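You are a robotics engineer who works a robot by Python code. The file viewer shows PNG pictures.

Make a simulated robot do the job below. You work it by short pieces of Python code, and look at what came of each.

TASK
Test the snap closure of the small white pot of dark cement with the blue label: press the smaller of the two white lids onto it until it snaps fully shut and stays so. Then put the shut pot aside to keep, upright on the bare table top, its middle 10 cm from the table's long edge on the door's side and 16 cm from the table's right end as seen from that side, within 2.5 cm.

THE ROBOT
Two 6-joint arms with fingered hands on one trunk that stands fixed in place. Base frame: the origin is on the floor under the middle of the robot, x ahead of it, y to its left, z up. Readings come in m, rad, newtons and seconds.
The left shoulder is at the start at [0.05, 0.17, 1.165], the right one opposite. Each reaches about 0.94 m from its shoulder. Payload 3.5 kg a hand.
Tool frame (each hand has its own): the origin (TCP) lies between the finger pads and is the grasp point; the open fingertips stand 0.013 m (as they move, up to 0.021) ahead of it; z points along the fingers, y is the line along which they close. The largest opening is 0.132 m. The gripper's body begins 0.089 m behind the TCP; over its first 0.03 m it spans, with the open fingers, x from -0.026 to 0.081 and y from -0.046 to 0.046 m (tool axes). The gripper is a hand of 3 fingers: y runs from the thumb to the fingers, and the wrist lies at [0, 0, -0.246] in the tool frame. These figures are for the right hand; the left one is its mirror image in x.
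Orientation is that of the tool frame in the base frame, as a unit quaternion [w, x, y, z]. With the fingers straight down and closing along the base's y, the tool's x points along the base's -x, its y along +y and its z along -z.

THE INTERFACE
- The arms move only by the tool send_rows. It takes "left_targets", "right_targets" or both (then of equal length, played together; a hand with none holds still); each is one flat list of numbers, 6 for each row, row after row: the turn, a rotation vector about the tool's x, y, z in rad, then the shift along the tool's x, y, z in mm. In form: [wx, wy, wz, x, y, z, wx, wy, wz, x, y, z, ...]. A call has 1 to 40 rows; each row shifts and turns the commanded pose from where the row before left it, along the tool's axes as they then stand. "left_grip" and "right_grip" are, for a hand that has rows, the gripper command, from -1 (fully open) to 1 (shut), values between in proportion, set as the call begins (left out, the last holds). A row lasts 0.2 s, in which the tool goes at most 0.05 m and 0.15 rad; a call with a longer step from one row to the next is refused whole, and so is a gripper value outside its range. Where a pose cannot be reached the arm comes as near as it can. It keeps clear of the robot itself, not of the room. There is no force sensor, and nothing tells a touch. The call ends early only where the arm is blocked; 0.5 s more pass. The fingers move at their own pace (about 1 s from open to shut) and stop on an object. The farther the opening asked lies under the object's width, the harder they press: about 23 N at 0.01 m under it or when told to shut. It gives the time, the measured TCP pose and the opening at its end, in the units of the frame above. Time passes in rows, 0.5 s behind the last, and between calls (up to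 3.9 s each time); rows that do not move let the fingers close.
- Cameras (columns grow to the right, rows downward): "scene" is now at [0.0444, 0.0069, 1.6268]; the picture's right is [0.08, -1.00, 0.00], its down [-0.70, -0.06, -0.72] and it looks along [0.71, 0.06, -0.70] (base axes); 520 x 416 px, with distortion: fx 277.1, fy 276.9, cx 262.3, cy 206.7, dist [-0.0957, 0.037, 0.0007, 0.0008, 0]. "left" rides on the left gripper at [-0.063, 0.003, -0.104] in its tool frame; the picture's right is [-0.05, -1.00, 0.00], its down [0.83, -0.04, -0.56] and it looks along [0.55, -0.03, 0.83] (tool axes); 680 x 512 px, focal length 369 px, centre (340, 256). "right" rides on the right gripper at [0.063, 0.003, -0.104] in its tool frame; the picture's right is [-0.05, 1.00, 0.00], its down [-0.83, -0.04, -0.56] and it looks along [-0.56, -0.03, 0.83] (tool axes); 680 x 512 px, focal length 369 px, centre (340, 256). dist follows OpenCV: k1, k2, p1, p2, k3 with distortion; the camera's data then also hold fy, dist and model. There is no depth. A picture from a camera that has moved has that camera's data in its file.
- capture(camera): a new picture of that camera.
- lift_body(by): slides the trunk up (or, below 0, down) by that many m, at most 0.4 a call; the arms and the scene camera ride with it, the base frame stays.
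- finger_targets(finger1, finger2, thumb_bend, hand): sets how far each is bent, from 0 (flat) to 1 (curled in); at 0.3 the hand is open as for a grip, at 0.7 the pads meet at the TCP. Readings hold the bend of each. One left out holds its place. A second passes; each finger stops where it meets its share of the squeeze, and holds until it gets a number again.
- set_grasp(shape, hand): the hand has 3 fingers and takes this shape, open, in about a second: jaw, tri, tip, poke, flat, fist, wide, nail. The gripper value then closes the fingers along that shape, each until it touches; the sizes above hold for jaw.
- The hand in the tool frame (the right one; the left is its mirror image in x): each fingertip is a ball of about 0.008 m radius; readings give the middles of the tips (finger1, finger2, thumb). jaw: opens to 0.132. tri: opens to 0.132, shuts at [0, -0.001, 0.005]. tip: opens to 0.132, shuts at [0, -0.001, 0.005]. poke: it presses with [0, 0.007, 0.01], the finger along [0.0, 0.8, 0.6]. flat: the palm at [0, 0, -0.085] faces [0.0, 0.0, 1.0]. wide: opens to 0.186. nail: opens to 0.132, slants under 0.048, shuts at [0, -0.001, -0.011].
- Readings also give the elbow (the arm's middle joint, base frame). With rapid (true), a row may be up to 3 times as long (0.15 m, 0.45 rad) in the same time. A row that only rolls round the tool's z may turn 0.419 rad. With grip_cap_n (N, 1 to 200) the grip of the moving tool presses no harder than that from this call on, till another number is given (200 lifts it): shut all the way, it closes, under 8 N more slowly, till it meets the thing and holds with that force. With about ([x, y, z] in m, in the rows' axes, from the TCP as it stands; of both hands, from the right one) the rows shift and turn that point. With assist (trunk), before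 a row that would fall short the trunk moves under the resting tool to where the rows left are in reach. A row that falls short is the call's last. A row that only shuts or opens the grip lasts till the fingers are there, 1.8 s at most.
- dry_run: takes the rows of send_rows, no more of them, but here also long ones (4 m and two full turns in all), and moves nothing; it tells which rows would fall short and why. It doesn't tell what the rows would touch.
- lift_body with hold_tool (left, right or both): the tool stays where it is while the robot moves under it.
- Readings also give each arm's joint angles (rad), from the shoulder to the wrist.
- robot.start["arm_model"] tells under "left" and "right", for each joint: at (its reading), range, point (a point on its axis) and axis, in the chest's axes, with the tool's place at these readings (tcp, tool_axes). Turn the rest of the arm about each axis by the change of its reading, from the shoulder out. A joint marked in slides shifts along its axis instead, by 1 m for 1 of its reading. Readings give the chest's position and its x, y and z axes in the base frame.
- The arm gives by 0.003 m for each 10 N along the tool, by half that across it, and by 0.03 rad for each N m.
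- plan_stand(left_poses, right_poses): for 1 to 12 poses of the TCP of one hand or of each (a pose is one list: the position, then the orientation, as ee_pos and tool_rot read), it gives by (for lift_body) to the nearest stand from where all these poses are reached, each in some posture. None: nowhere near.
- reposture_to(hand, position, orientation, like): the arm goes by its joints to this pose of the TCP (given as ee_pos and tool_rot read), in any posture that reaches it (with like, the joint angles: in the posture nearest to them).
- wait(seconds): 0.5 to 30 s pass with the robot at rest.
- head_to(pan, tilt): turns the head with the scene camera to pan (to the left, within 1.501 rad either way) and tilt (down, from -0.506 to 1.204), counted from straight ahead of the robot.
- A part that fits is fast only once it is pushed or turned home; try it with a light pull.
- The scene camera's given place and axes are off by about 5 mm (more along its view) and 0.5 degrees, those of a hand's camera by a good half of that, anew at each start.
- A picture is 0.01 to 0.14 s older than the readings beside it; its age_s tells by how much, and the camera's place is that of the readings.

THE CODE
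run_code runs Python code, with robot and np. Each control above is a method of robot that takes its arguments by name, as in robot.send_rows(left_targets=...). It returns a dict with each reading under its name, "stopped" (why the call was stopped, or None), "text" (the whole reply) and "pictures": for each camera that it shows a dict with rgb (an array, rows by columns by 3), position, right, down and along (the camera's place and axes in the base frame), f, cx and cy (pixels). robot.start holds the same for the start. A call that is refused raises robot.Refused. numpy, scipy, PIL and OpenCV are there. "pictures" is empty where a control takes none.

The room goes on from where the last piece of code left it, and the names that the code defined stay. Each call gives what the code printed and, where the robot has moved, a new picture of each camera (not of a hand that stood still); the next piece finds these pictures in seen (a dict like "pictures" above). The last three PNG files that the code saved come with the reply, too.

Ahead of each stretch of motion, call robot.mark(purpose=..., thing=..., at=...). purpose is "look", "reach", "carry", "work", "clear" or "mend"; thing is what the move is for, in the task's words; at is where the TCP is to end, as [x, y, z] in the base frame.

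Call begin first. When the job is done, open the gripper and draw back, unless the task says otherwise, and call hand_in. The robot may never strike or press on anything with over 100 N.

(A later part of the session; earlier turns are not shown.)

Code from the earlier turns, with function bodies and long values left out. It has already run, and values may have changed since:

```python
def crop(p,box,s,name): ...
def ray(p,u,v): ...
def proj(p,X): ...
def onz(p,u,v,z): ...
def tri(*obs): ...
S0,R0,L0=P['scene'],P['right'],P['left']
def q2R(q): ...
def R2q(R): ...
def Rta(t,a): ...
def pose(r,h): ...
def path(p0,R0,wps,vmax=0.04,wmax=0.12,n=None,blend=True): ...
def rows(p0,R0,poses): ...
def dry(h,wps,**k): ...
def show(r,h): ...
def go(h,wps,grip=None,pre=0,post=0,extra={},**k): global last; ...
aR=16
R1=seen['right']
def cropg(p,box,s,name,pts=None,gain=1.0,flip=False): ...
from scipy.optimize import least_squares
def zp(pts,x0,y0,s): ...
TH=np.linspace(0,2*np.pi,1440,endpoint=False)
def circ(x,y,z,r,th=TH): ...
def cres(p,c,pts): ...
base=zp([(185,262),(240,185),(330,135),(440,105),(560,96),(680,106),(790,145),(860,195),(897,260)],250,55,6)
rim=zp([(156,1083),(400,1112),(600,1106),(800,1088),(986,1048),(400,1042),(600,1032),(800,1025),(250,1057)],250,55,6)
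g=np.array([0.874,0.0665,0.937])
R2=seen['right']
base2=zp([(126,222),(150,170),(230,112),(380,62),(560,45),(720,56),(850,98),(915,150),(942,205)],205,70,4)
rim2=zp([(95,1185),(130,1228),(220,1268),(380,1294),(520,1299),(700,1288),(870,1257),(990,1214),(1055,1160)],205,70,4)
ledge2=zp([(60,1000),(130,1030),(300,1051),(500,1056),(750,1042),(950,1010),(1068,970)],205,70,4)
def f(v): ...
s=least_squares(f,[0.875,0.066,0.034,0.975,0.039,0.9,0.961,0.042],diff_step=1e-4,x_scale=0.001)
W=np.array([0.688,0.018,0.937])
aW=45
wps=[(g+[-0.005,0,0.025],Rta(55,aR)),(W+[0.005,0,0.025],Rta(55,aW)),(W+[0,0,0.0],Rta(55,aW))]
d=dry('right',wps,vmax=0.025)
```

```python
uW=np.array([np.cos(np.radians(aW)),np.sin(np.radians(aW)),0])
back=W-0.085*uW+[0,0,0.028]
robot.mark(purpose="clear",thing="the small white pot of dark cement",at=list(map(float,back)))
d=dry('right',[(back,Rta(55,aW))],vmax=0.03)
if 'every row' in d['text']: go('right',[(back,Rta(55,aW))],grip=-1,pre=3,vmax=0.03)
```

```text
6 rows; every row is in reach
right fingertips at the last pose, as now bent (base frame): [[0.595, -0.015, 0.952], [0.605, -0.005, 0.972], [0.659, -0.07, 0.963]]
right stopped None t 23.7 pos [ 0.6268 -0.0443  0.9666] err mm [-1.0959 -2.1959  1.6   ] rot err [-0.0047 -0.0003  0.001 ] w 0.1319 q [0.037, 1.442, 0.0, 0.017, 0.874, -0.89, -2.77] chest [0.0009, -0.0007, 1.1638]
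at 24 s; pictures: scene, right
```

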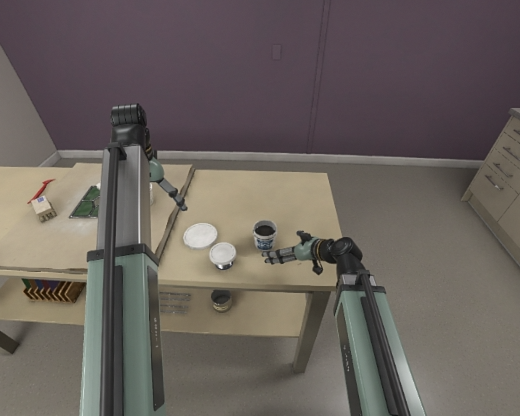

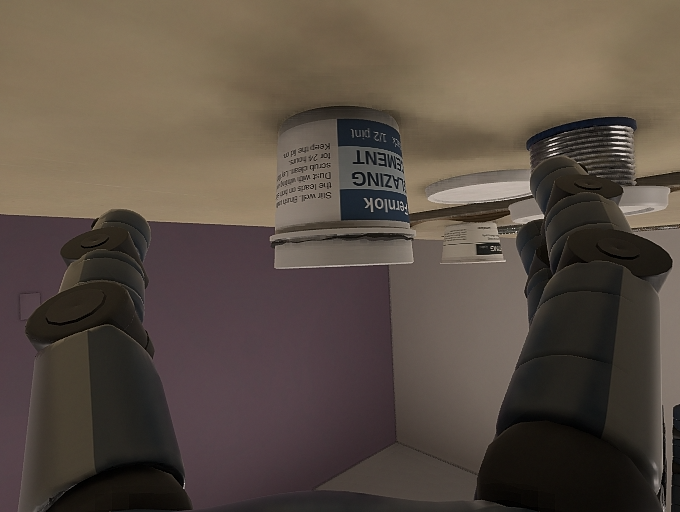

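```python
R4=seen['right']; S4=seen['scene']
cropg(R4,(410,100,680,280),5,'a.png',gain=1.6)
cropg(R4,(255,90,435,285),6,'b.png',gain=1.6)
cropg(L0,(475,25,625,170),7,'c.png',gain=1.1)
print({a:b for a,b in R4.items() if a!='rgb'})
```

```text
{'position': array([ 0.5378, -0.1281,  0.975 ]), 'right': array([-0.6828,  0.7295,  0.0396]), 'down': array([ 0.0456, -0.0116,  0.9989]), 'along': array([ 0.7292,  0.6839, -0.0254]), 'f': 369.4, 'cx': 340.0, 'cy': 256.0, 'age_s': 0.077}
at 24 s; pictures: a.png, b.png, c.png
```

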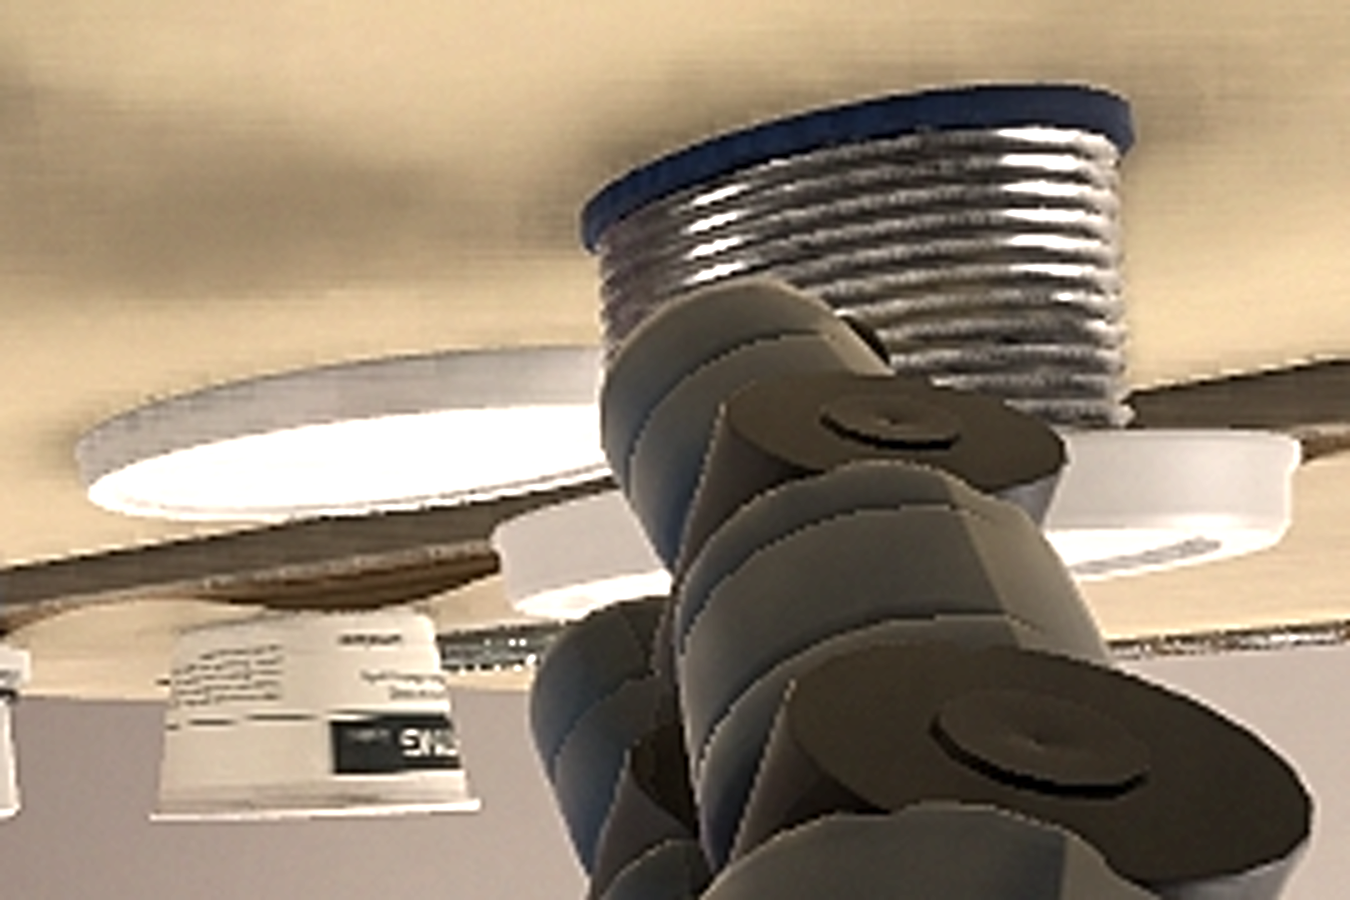

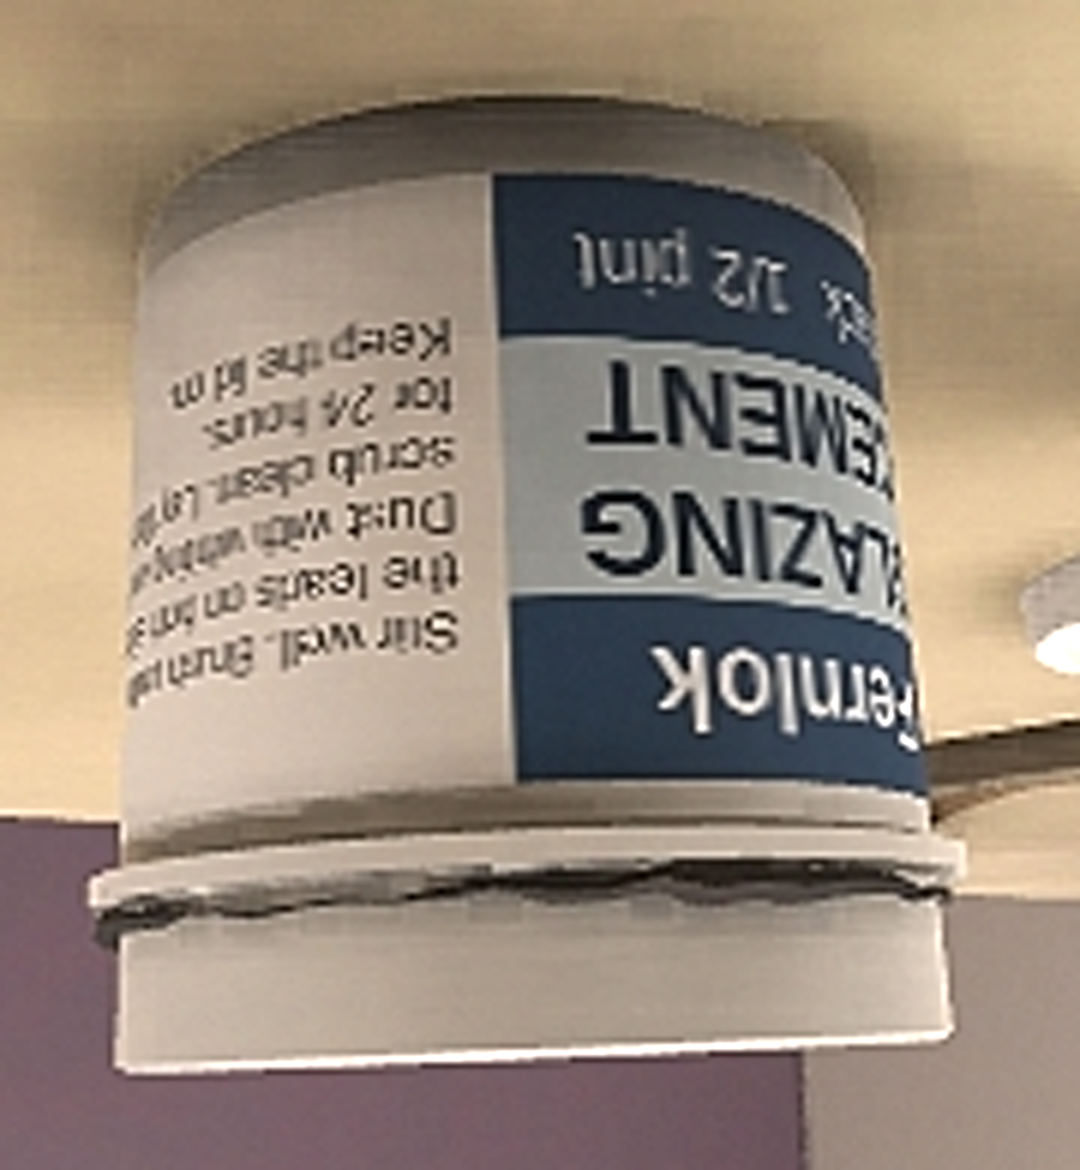

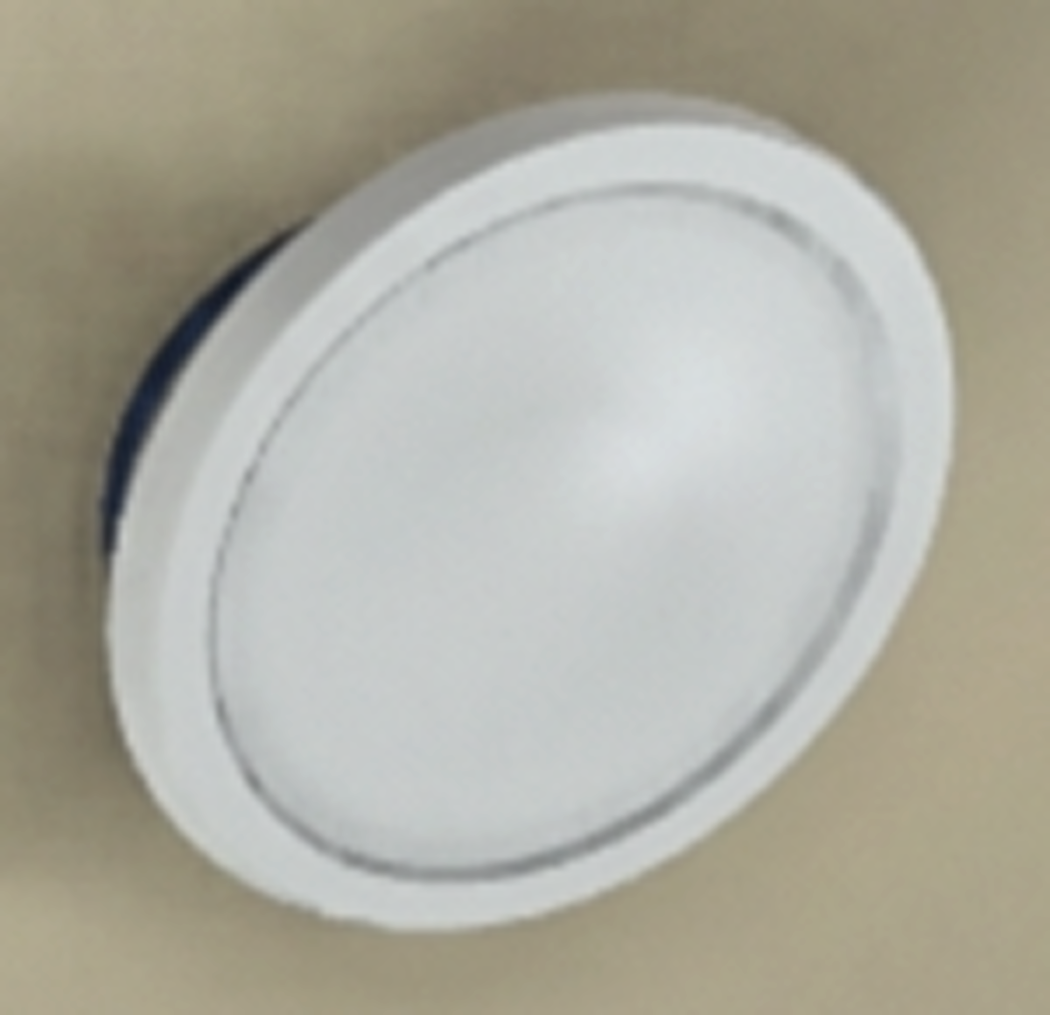

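```python
topL=zp([(680,123),(500,163),(360,255),(230,410),(165,560),(850,170),(930,275),(955,400),(925,575),(820,730),(650,870),(430,931)],475,25,7)
botL=zp([(620,91),(460,130),(320,215),(190,360),(120,520),(107,620)],475,25,7)
topR=zp([(515,605),(600,585),(1060,533),(1200,524),(1287,528),(1200,560),(1090,580),(560,620)],410,100,5)
botR=zp([(495,532),(540,513),(605,495),(1070,429),(1200,428),(1298,440)],410,100,5)
def f(v): return np.concatenate([cres(L0,(v[0],v[1],v[2],v[3]),topL),cres(R4,(v[0],v[1],v[2],v[3]),topR),cres(L0,(v[0],v[1],v[4],v[5]),botL),cres(R4,(v[0],v[1],v[4],v[5]),botR)])
s=least_squares(f,[0.6,0.155,0.948,0.043,0.938,0.044],diff_step=1e-4,x_scale=0.001); print(s.x,np.sqrt(np.mean(s.fun**2))); print(s.fun.round(1))
base4=zp([(137,255),(170,190),(260,135),(400,102),(530,96),(660,106),(780,145),(860,220)],255,90,6)
rim4=zp([(115,1070),(300,1068),(530,1059),(750,1048),(953,1034)],255,90,6)
def f(v): return np.concatenate([cres(R4,(v[0],v[1],v[3],0.0336),base4),cres(R4,(v[0],v[1],v[2],0.0388),rim4),(proj(R4,circ(v[0],v[1],v[2],0.0388))[:,0].min()-rim4[0,0],proj(R4,circ(v[0],v[1],v[2],0.0388))[:,0].max()-rim4[-1,0])])
s=least_squares(f,[0.69,0.02,0.974,0.898],diff_step=1e-4,x_scale=0.001); print(s.x,np.sqrt(np.mean(s.fun**2))); print(s.fun.round(1))
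```

```text
[0.6005 0.146  0.9496 0.042  0.9401 0.0444] 0.7484662276509143
[0.5 0.3 0.4 0.2 0.6 0.1 0.4 0.4 0.7 0.3 0.2 0.6 1.1 0.5 0.7 0.2 0.8 1.8
 0.8 0.5 0.7 0.5 0.1 0.4 0.4 0.3 0.9 0.4 0.6 1.  0.2 2.4]
[0.6883 0.0151 0.9751 0.899 ] 0.5713285213413859
[ 0.5  0.3  0.7  0.7  0.1  0.1  1.3  0.3  0.4  0.5  0.5  0.1  0.8 -0.8
 -0. ]
at 24 s; pictures: none, as the robot has not moved
```

```python
lid=np.array([0.6005,0.146,0.950]); RL=Rta(0,45)
robot.mark(purpose="reach",thing="the smaller white lid",at=list(map(float,lid)))
wps=[(lid+[0,0,0.045],RL)]
d=dry('left',wps)
if 'every row' in d['text']: go('left',wps)
R5=robot.capture(camera='right')['pictures']['right']
```

```text
10 rows; every row is in reach
left fingertips at the last pose, as now bent (base frame): [[0.556, 0.207, 0.991], [0.539, 0.19, 0.99], [0.653, 0.093, 0.991]]
left stopped None t 26.3 pos [0.6003 0.1447 0.9956] err mm [-0.2 -1.3  0.6] rot err [ 0.0037  0.0015 -0.0014] w 0.1317 q [-0.047, 1.71, 0.0, 0.136, -0.003, -1.712, 2.403] chest [0.0009, -0.0009, 1.1638]
at 26 s; pictures: scene, left
```

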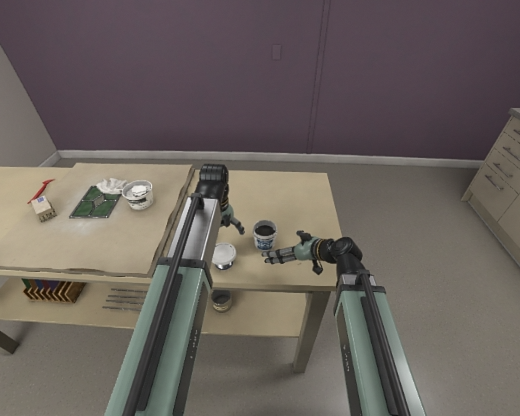

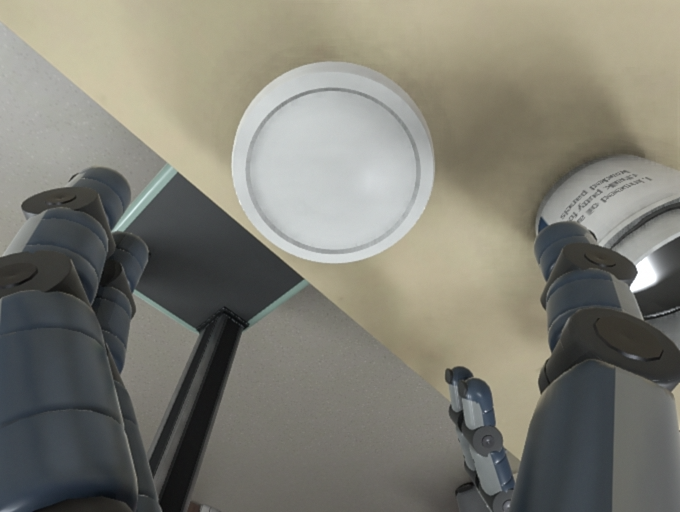

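```python
L1=seen['left']; lastL1=last
cropg(L1,(220,50,450,280),5,'a.png',gain=1.1)
cropg(R5,(340,100,680,512),3,'b.png',gain=1.6,flip=True,pts=[(proj(R5,pose(last,'left')[0]+np.array(last['left_fingertips'])@pose(last,'left')[1].T),(255,0,0))])
print({a:b for a,b in L1.items() if a!='rgb'})
```

```text
{'position': array([0.6427, 0.1918, 1.1006]), 'right': array([ 0.744 , -0.6681, -0.0043]), 'down': array([-0.5544, -0.6209,  0.5542]), 'along': array([-0.373 , -0.41  , -0.8324]), 'f': 369.4, 'cx': 340.0, 'cy': 256.0, 'age_s': 0.07}
at 26 s; pictures: a.png, b.png
```

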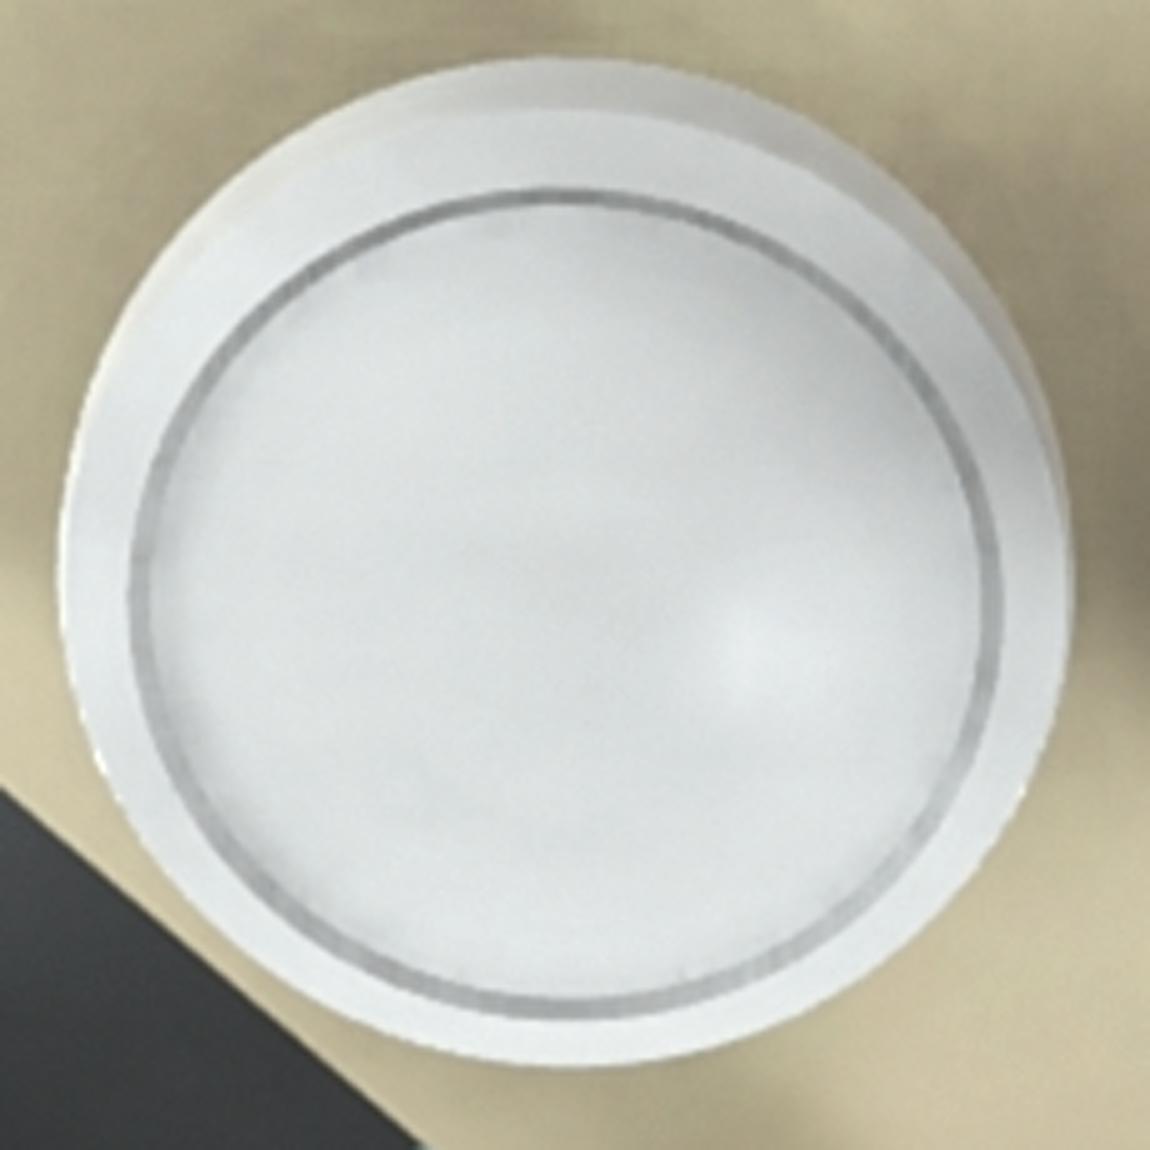

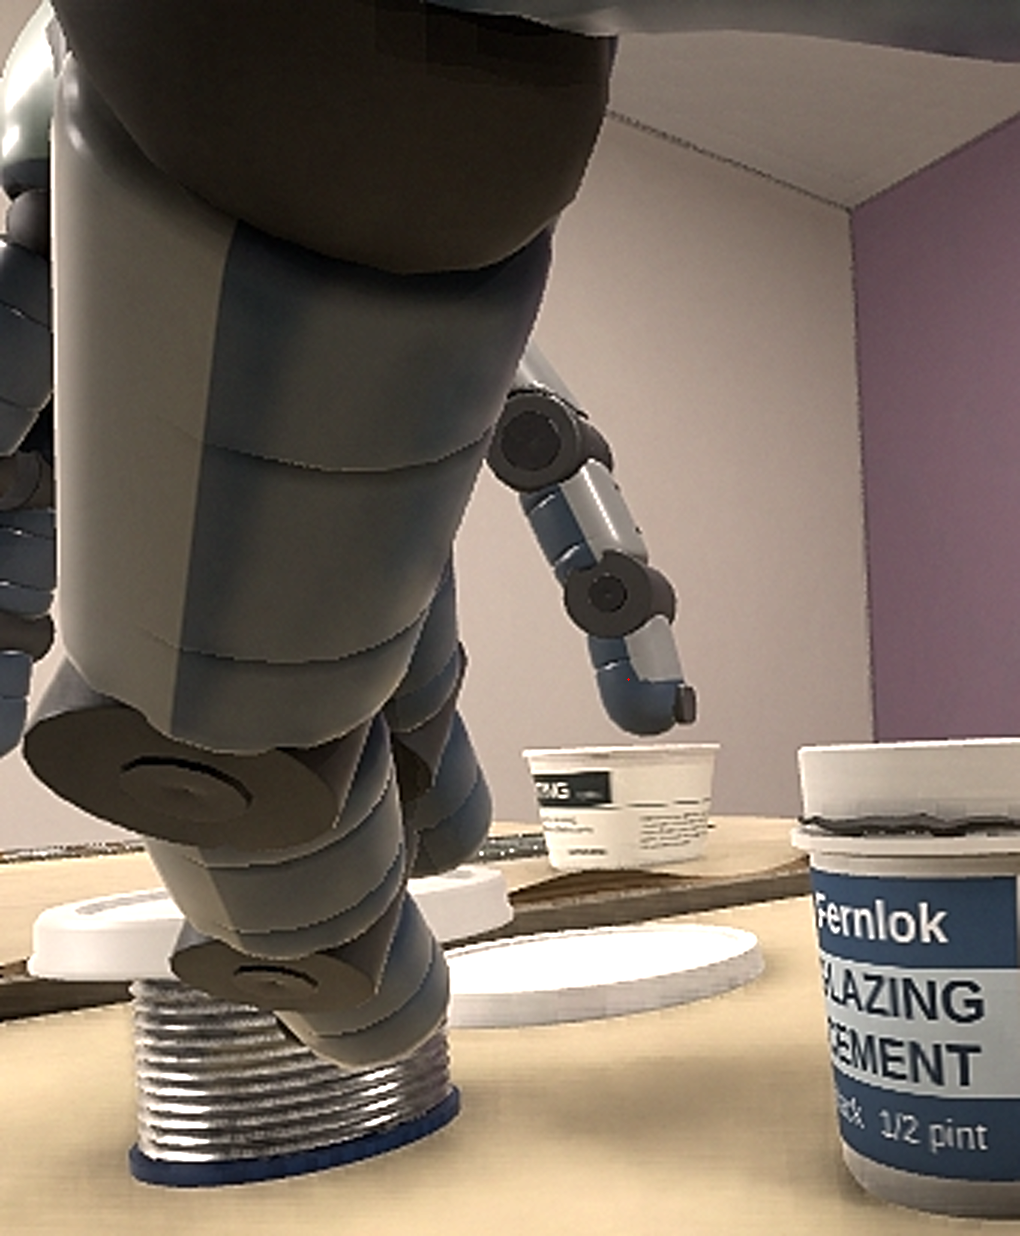

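```python
from scipy.ndimage import map_coordinates, gaussian_filter
def ringpts(p,c,half=0.003,n=72,mode='dark',th=None,chan=None):
    g=gaussian_filter(p['rgb'].astype(float).mean(2) if chan is None else chan,0.6); out=[]
    for t in (np.linspace(0,2*np.pi,n,endpoint=False) if th is None else th):
        rr=np.linspace(c[3]-half,c[3]+half,81)
        Q=proj(p,np.stack([c[0]+rr*np.cos(t),c[1]+rr*np.sin(t),c[2]+0*rr],1))
        v=map_coordinates(g,[Q[:,1],Q[:,0]],order=3,mode='nearest')
        if mode=='dark':
            i=np.argmin(v); q=min(v[0],v[-1])-v[i]
        else:
            dv=np.abs(np.gradient(v)); i=np.argmax(dv); q=dv[i]*10
        if 3<i<77 and q>4: out.append(Q[i])
    return np.array(out)
def rres(p,c,pts):
    X=np.array([onz(p,u,v,c[2]) for u,v in pts]); return (np.hypot(X[:,0]-c[0],X[:,1]-c[1])-c[3])*1000
def fitring(p,c,**k):
    for i in range(3):
        pts=ringpts(p,c,**k)
        s=least_squares(lambda v:rres(p,(v[0],v[1],c[2],v[2]),pts),[c[0],c[1],c[3]],loss='soft_l1',f_scale=0.2,x_scale=0.001)
        c=(s.x[0],s.x[1],c[2],s.x[2])
    return np.array(c),pts,np.sqrt(np.mean(s.fun**2))
c0,p0,e0=fitring(L0,(0.6005,0.146,0.95,0.036)); c1,p1,e1=fitring(L1,(0.6005,0.146,0.95,0.036))
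print(c0,len(p0),e0,c1,len(p1),e1)
s=least_squares(lambda v:np.concatenate([rres(L0,v,p0),rres(L1,v,p1)]),c1,loss='soft_l1',f_scale=0.2,x_scale=0.001); print(s.x,np.sqrt(np.mean(s.fun**2)))
top1=zp([(560,108),(750,145),(900,235),(1020,400),(1068,580),(1020,800),(850,975),(570,1067),(300,1005),(120,800),(66,570)],220,50,5)
bot1=zp([(560,56),(380,88),(220,185),(100,360),(760,102),(920,215),(1040,410)],220,50,5)
for z in (0.947,0.95,0.953):
    a=least_squares(lambda v:rres(L1,(v[0],v[1],z,v[2]),top1),[.6,.146,.042],x_scale=.001).x
    b=least_squares(lambda v:rres(L1,(a[0],a[1],v[0],v[1]),bot1),[.94,.044],x_scale=.001).x
    print(z,a,b)
# own fingertips in own cameras
for nm,p,rr,h in (('a.png',L1,lastL1,'left'),('b.png',R5,lastL1,'right')):
    pp,RR=pose(rr,h); T=pp+np.array(rr[h+'_fingertips'])@RR.T
    pts=[]
    for t in T:
        d=t-p['position']; d/=np.linalg.norm(d); e1_=np.cross(d,p['right']); e1_/=np.linalg.norm(e1_); e2_=np.cross(d,e1_)
        pts.append((proj(p,t+0.008*(np.outer(np.cos(TH[::20]),e1_)+np.outer(np.sin(TH[::20]),e2_))),(255,0,0)))
    cropg(p,(40,140,640,300),2,nm,pts=pts,gain=1.4)
```

```text
[0.6006 0.1469 0.95   0.0356] 71 0.22409615836331978 [0.5991 0.149  0.95   0.0363] 72 0.19022810355949707
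[0.6016 0.1512 0.9577 0.0345] 0.2993758465446885
0.947 [0.5977 0.1477 0.0437] [0.9352 0.0459]
0.95 [0.5985 0.1486 0.0429] [0.9384 0.045 ]
0.953 [0.5994 0.1494 0.042 ] [0.9416 0.0441]
at 26 s; pictures: a.png, b.png
```

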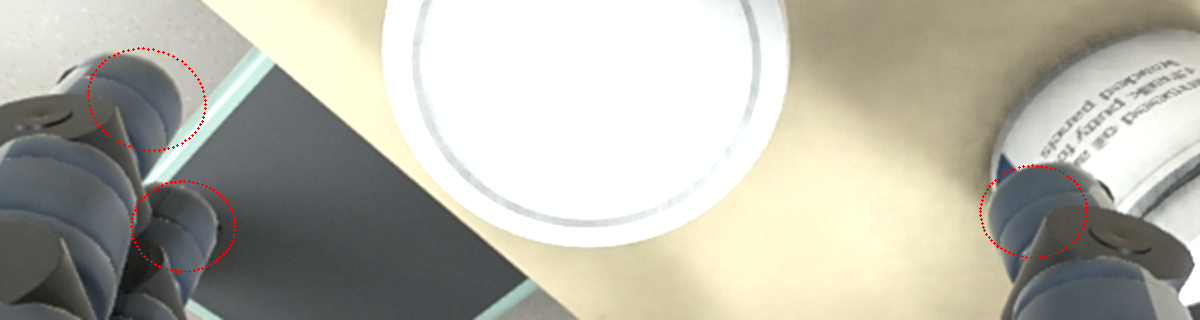

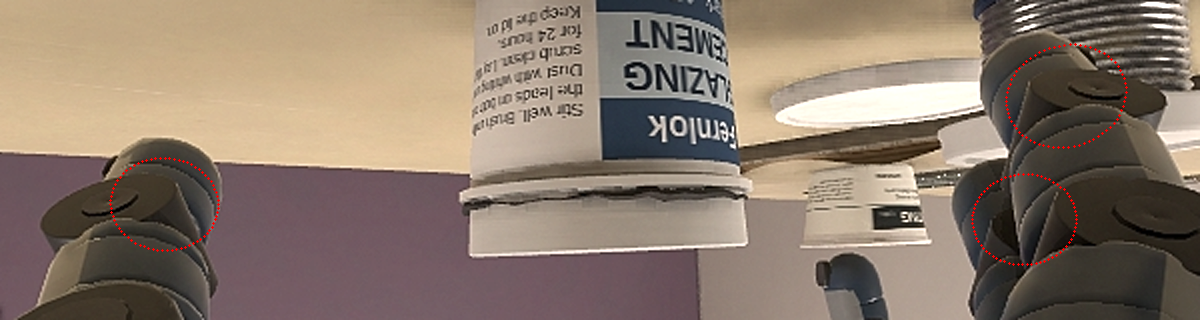

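```python
lid=np.array([0.6005,0.1492,0.9515])
go('left',[(lid,RL)],grip=-0.65,vmax=0.02)
R6=robot.capture(camera='right')['pictures']['right']
cropg(R6,(440,120,680,300),5,'b.png',gain=1.6,flip=True,pts=[(proj(R6,pose(last,'left')[0]+np.array(last['left_fingertips'])@pose(last,'left')[1].T),(255,0,0))])
print(last['left_fingertips'])
```

```text
left stopped None t 28.2 pos [0.6017 0.1509 0.9514] err mm [ 1.2  1.7 -0.1] rot err [ 0.0037  0.0015 -0.0014] w 0.1075 q [-0.038, 1.632, 0.0, 0.133, -0.003, -1.634, 2.393] chest [0.0009, -0.0009, 1.1638]
[[-0.0126, 0.0617, 0.0057], [0.0113, 0.0618, 0.005], [0.0002, -0.0628, 0.0042]]
at 28 s; pictures: scene, left, b.png
```

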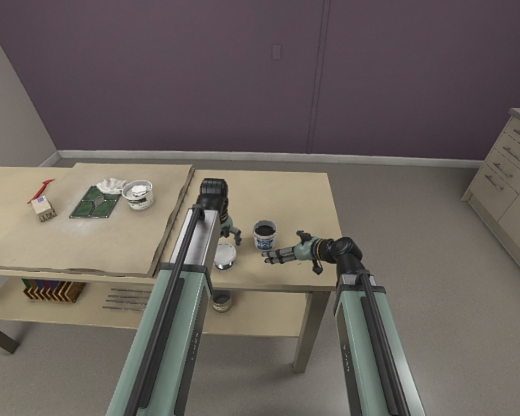

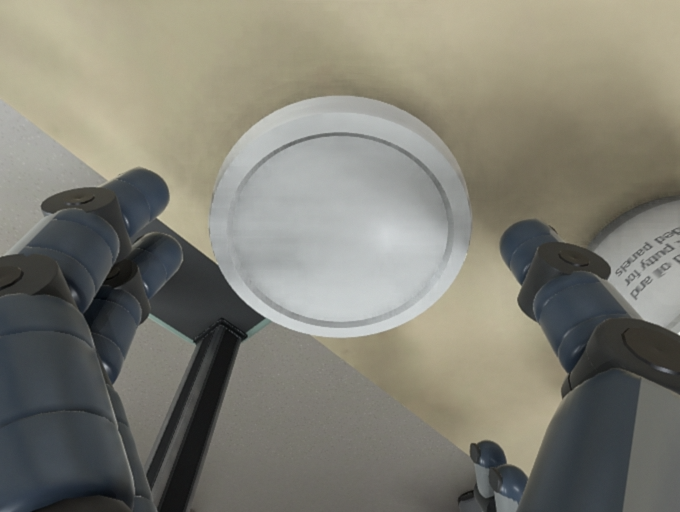

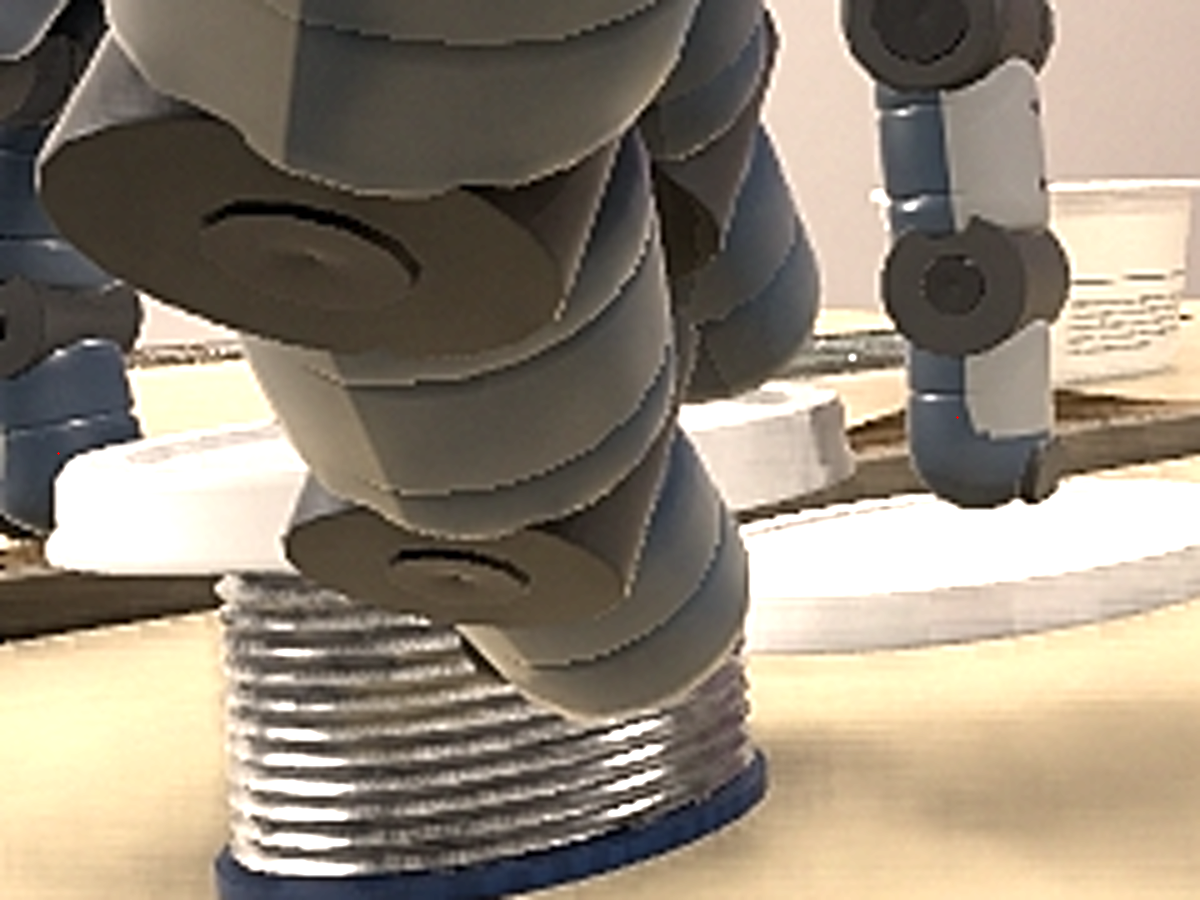

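```python
L2=seen['left']; lastL2=last
c2,p2,e2=fitring(L2,(0.6005,0.149,0.953,0.0357)); print(c2,len(p2),e2)
s=least_squares(lambda v:np.concatenate([rres(L2,v,p2),rres(L1,v,p1)]),c2,loss='soft_l1',f_scale=0.2,x_scale=0.001); print(s.x,np.sqrt(np.mean(s.fun**2)))
pp,RR=pose(last,'left'); print('lid in tool',RR.T@(s.x[:3]-pp), RR.T@(c2[:3]-pp))
def tipcirc(p,rr,h,rad=0.008):
    pp,RR=pose(rr,h); T=pp+np.array(rr[h+'_fingertips'])@RR.T; pts=[]
    for t in T:
        d=t-p['position']; d/=np.linalg.norm(d); e1_=np.cross(d,p['right']); e1_/=np.linalg.norm(e1_); e2_=np.cross(d,e1_)
        pts.append((proj(p,t+rad*(np.outer(np.cos(TH[::20]),e1_)+np.outer(np.sin(TH[::20]),e2_))),(255,0,0)))
    return pts
cropg(L2,(80,80,600,350),2.5,'a.png',pts=tipcirc(L2,last,'left')+[(p2,(0,255,0))],gain=1.2)
cropg(R6,(440,120,680,300),5,'b.png',gain=1.0,flip=True,pts=tipcirc(R6,last,'left'))
```

```text
[0.6005 0.1499 0.953  0.0355] 68 0.3715949840073041
[0.5997 0.1494 0.9517 0.036 ] 0.32942185403437285
lid in tool [ 0.0025  0.0003 -0.0003] [ 0.0015  0.0001 -0.0016]
at 28 s; pictures: a.png, b.png
```

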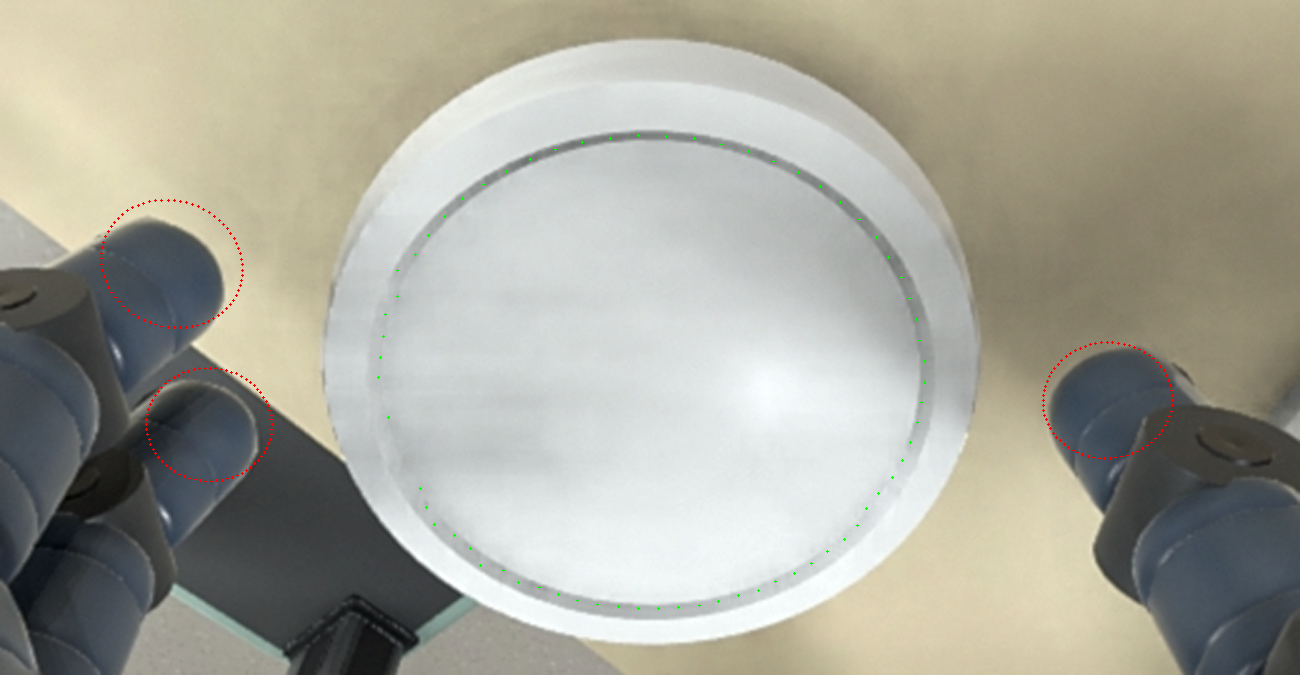

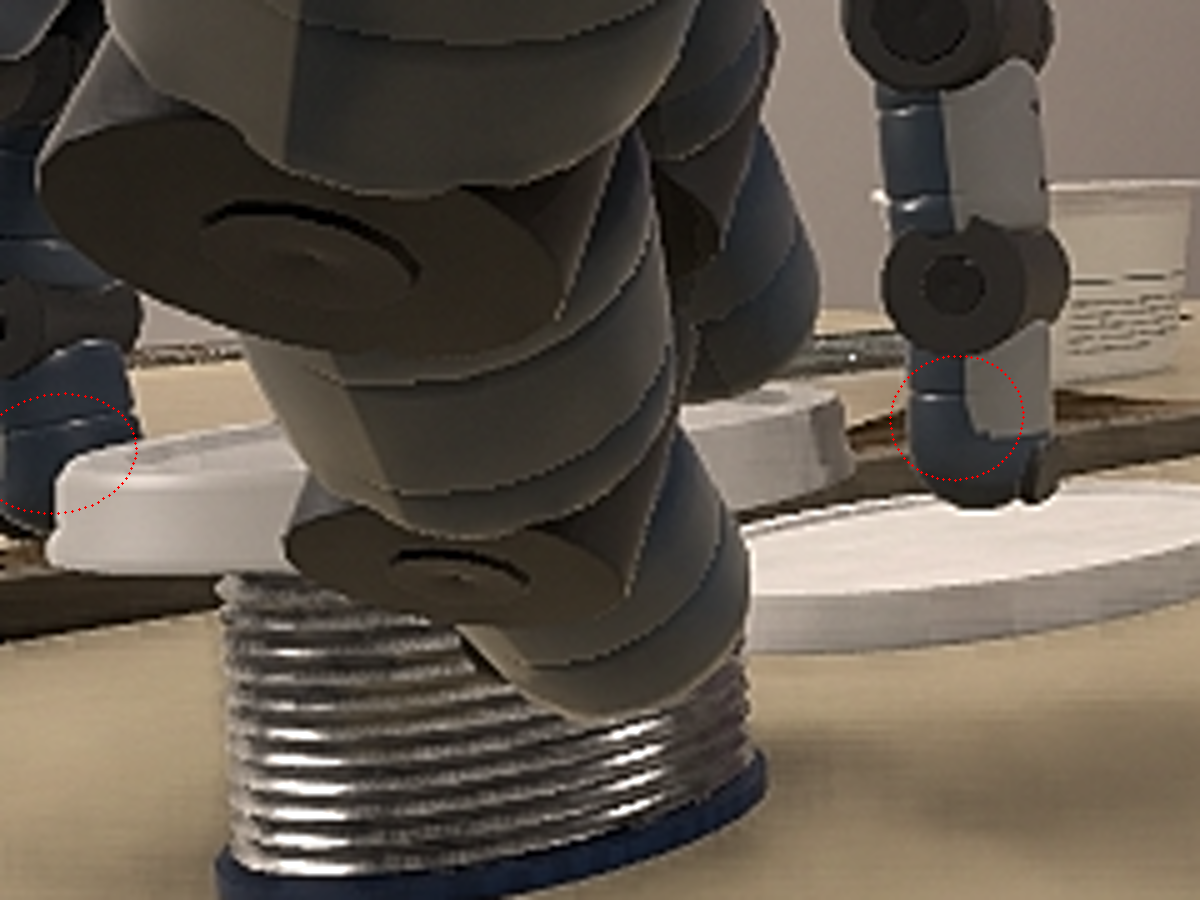

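```python
go('left',[],grip=1,pre=3,extra={'grip_cap_n':20})
print(last['left_fingertips'],last['left_bend'])
R7=robot.capture(camera='right')['pictures']['right']
cropg(R7,(440,120,680,300),5,'b.png',gain=1.0,flip=True)
```

```text
left stopped None t 30.9 pos [0.6019 0.1508 0.9516] err mm [1.4 1.6 0.1] rot err [ 0.0037  0.0015 -0.0014] w 0.0726 q [-0.038, 1.634, 0.0, 0.133, -0.003, -1.634, 2.393] chest [0.0009, -0.0009, 1.1638]
[[-0.012, 0.0402, 0.005], [0.0121, 0.0404, 0.0057], [-0.0004, -0.055, 0.0045]] [0.51, 0.5, 0.45]
at 31 s; pictures: scene, left, b.png
```

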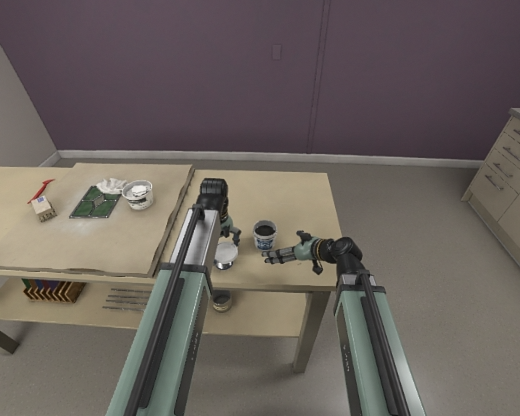

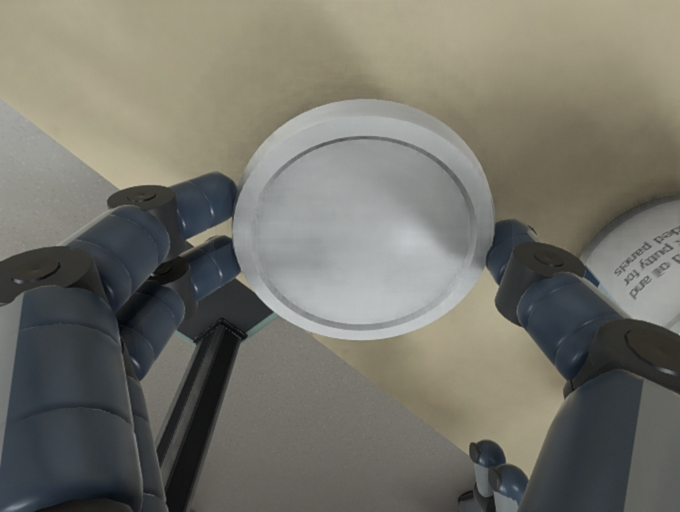

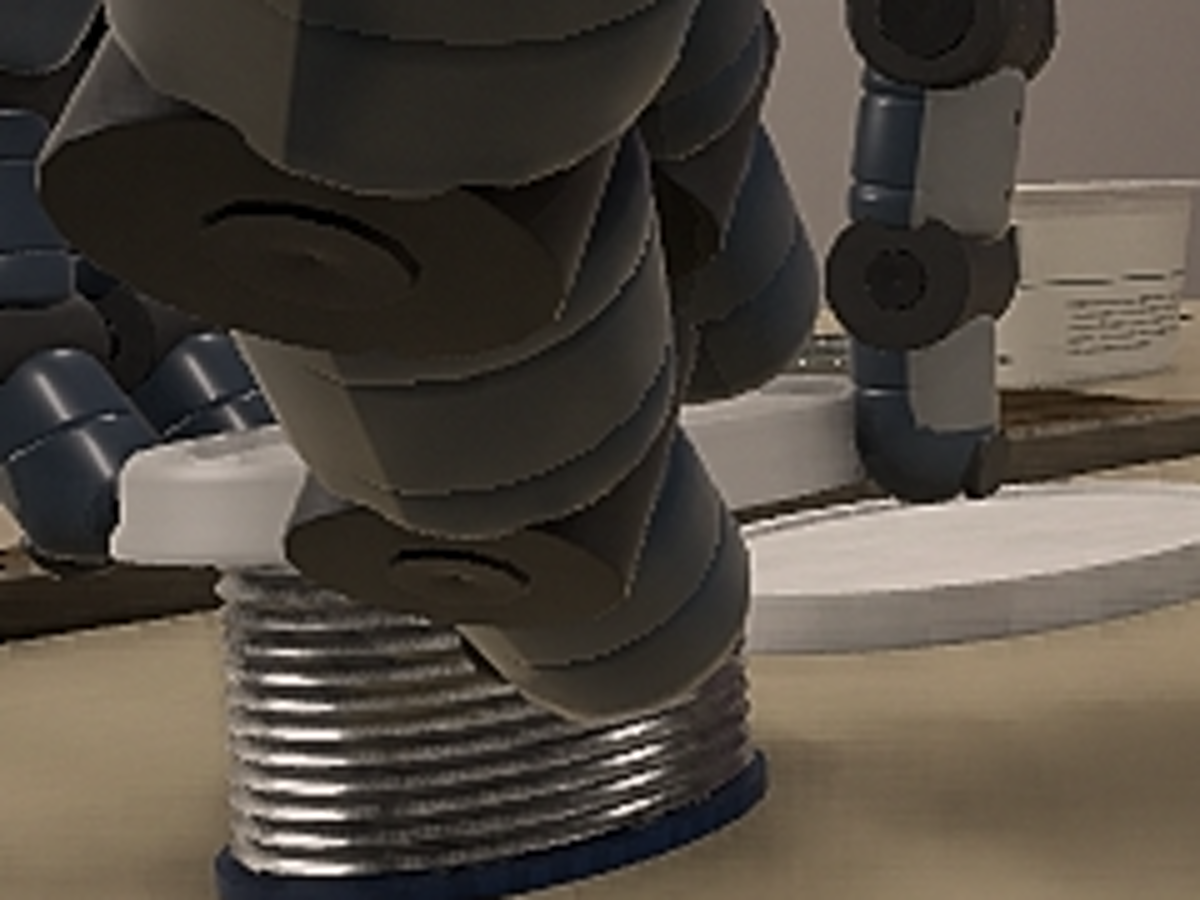

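```python
L3=seen['left']
c3,p3,e3=fitring(L3,(0.6055,0.1445,0.9535,0.0355)); pp,RR=pose(last,'left'); print(c3,e3,RR.T@(c3[:3]-pp))
hov=np.array([0.6817,0.0222,1.003])
robot.mark(purpose="carry",thing="the smaller white lid, onto the pot",at=[0.6817,0.0222,0.982])
wps=[(lid+[0,0,0.03],RL),(lid+[0.01,-0.015,0.058],RL),(hov+[0,0,0.008],RL),(hov,RL)]
d=dry('left',wps,vmax=0.022)
if 'every row' in d['text']: go('left',wps,vmax=0.022)
R8=robot.capture(camera='right')['pictures']['right']
print(last['left_fingertips'])
cropg(R8,(215,200,475,370),5,'b.png',gain=1.3,flip=True)
```

```text
[0.6055 0.1442 0.9535 0.0357] 0.4079515167233032 [ 0.0021 -0.0072 -0.0019]
14 rows; every row is in reach
left fingertips at the last pose, as now bent (base frame): [[0.661, 0.06, 0.998], [0.645, 0.043, 0.998], [0.721, -0.017, 0.999]]
left stopped None t 34.2 pos [0.6815 0.0233 1.0039] err mm [-0.2  1.1  0.9] rot err [ 0.0037  0.0015 -0.0014] w 0.0726 q [-0.23, 1.702, 0.0, 0.234, -0.003, -1.703, 2.587] chest [0.001, -0.0011, 1.1638]
[[-0.012, 0.0402, 0.005], [0.0121, 0.0404, 0.0057], [-0.0004, -0.055, 0.0045]]
at 34 s; pictures: scene, left, b.png
```

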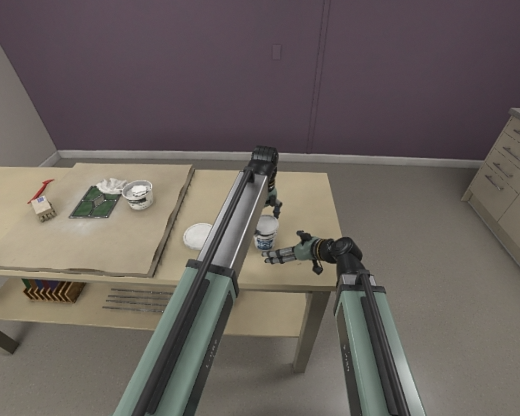

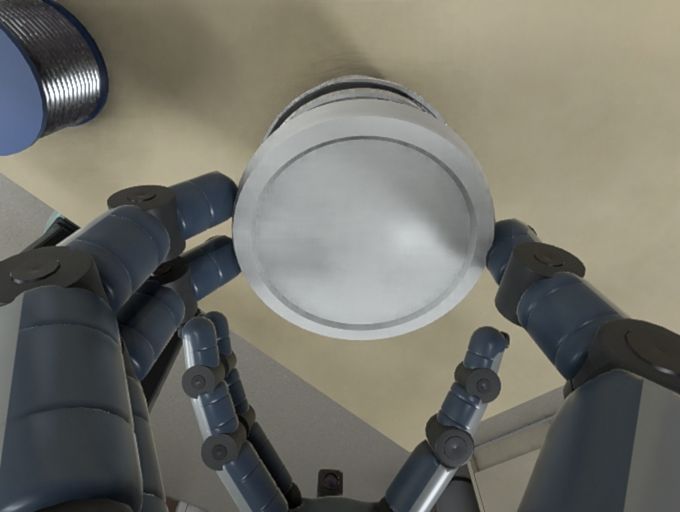

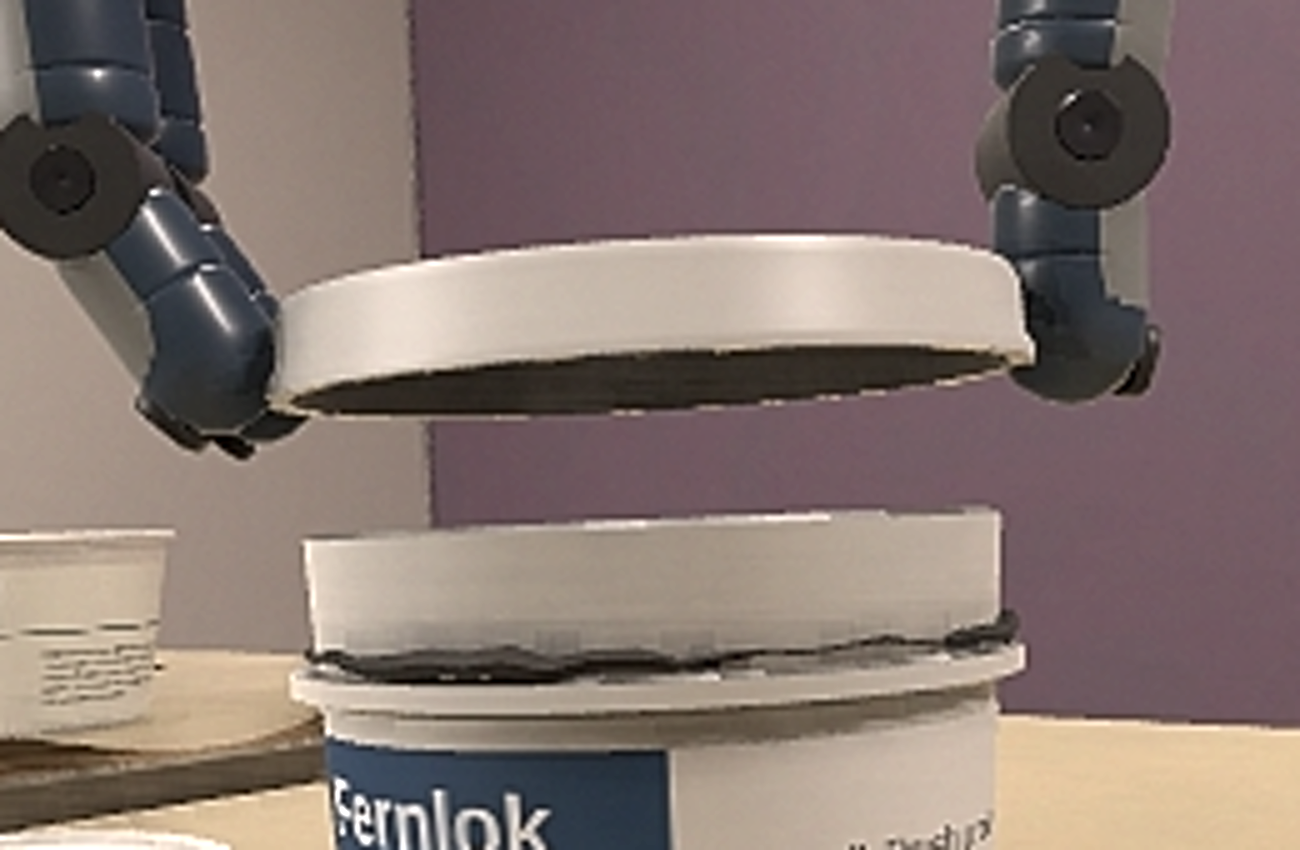

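```python
L4=seen['left']; lastL4=last
cropg(L4,(240,60,480,170),6,'a.png',gain=1.3)
cropg(L3,(240,60,480,170),6,'b.png',gain=1.3)
cropg(L1,(520,140,680,330),6,'c.png',gain=1.2)
```

```text
at 34 s; pictures: a.png, b.png, c.png
```

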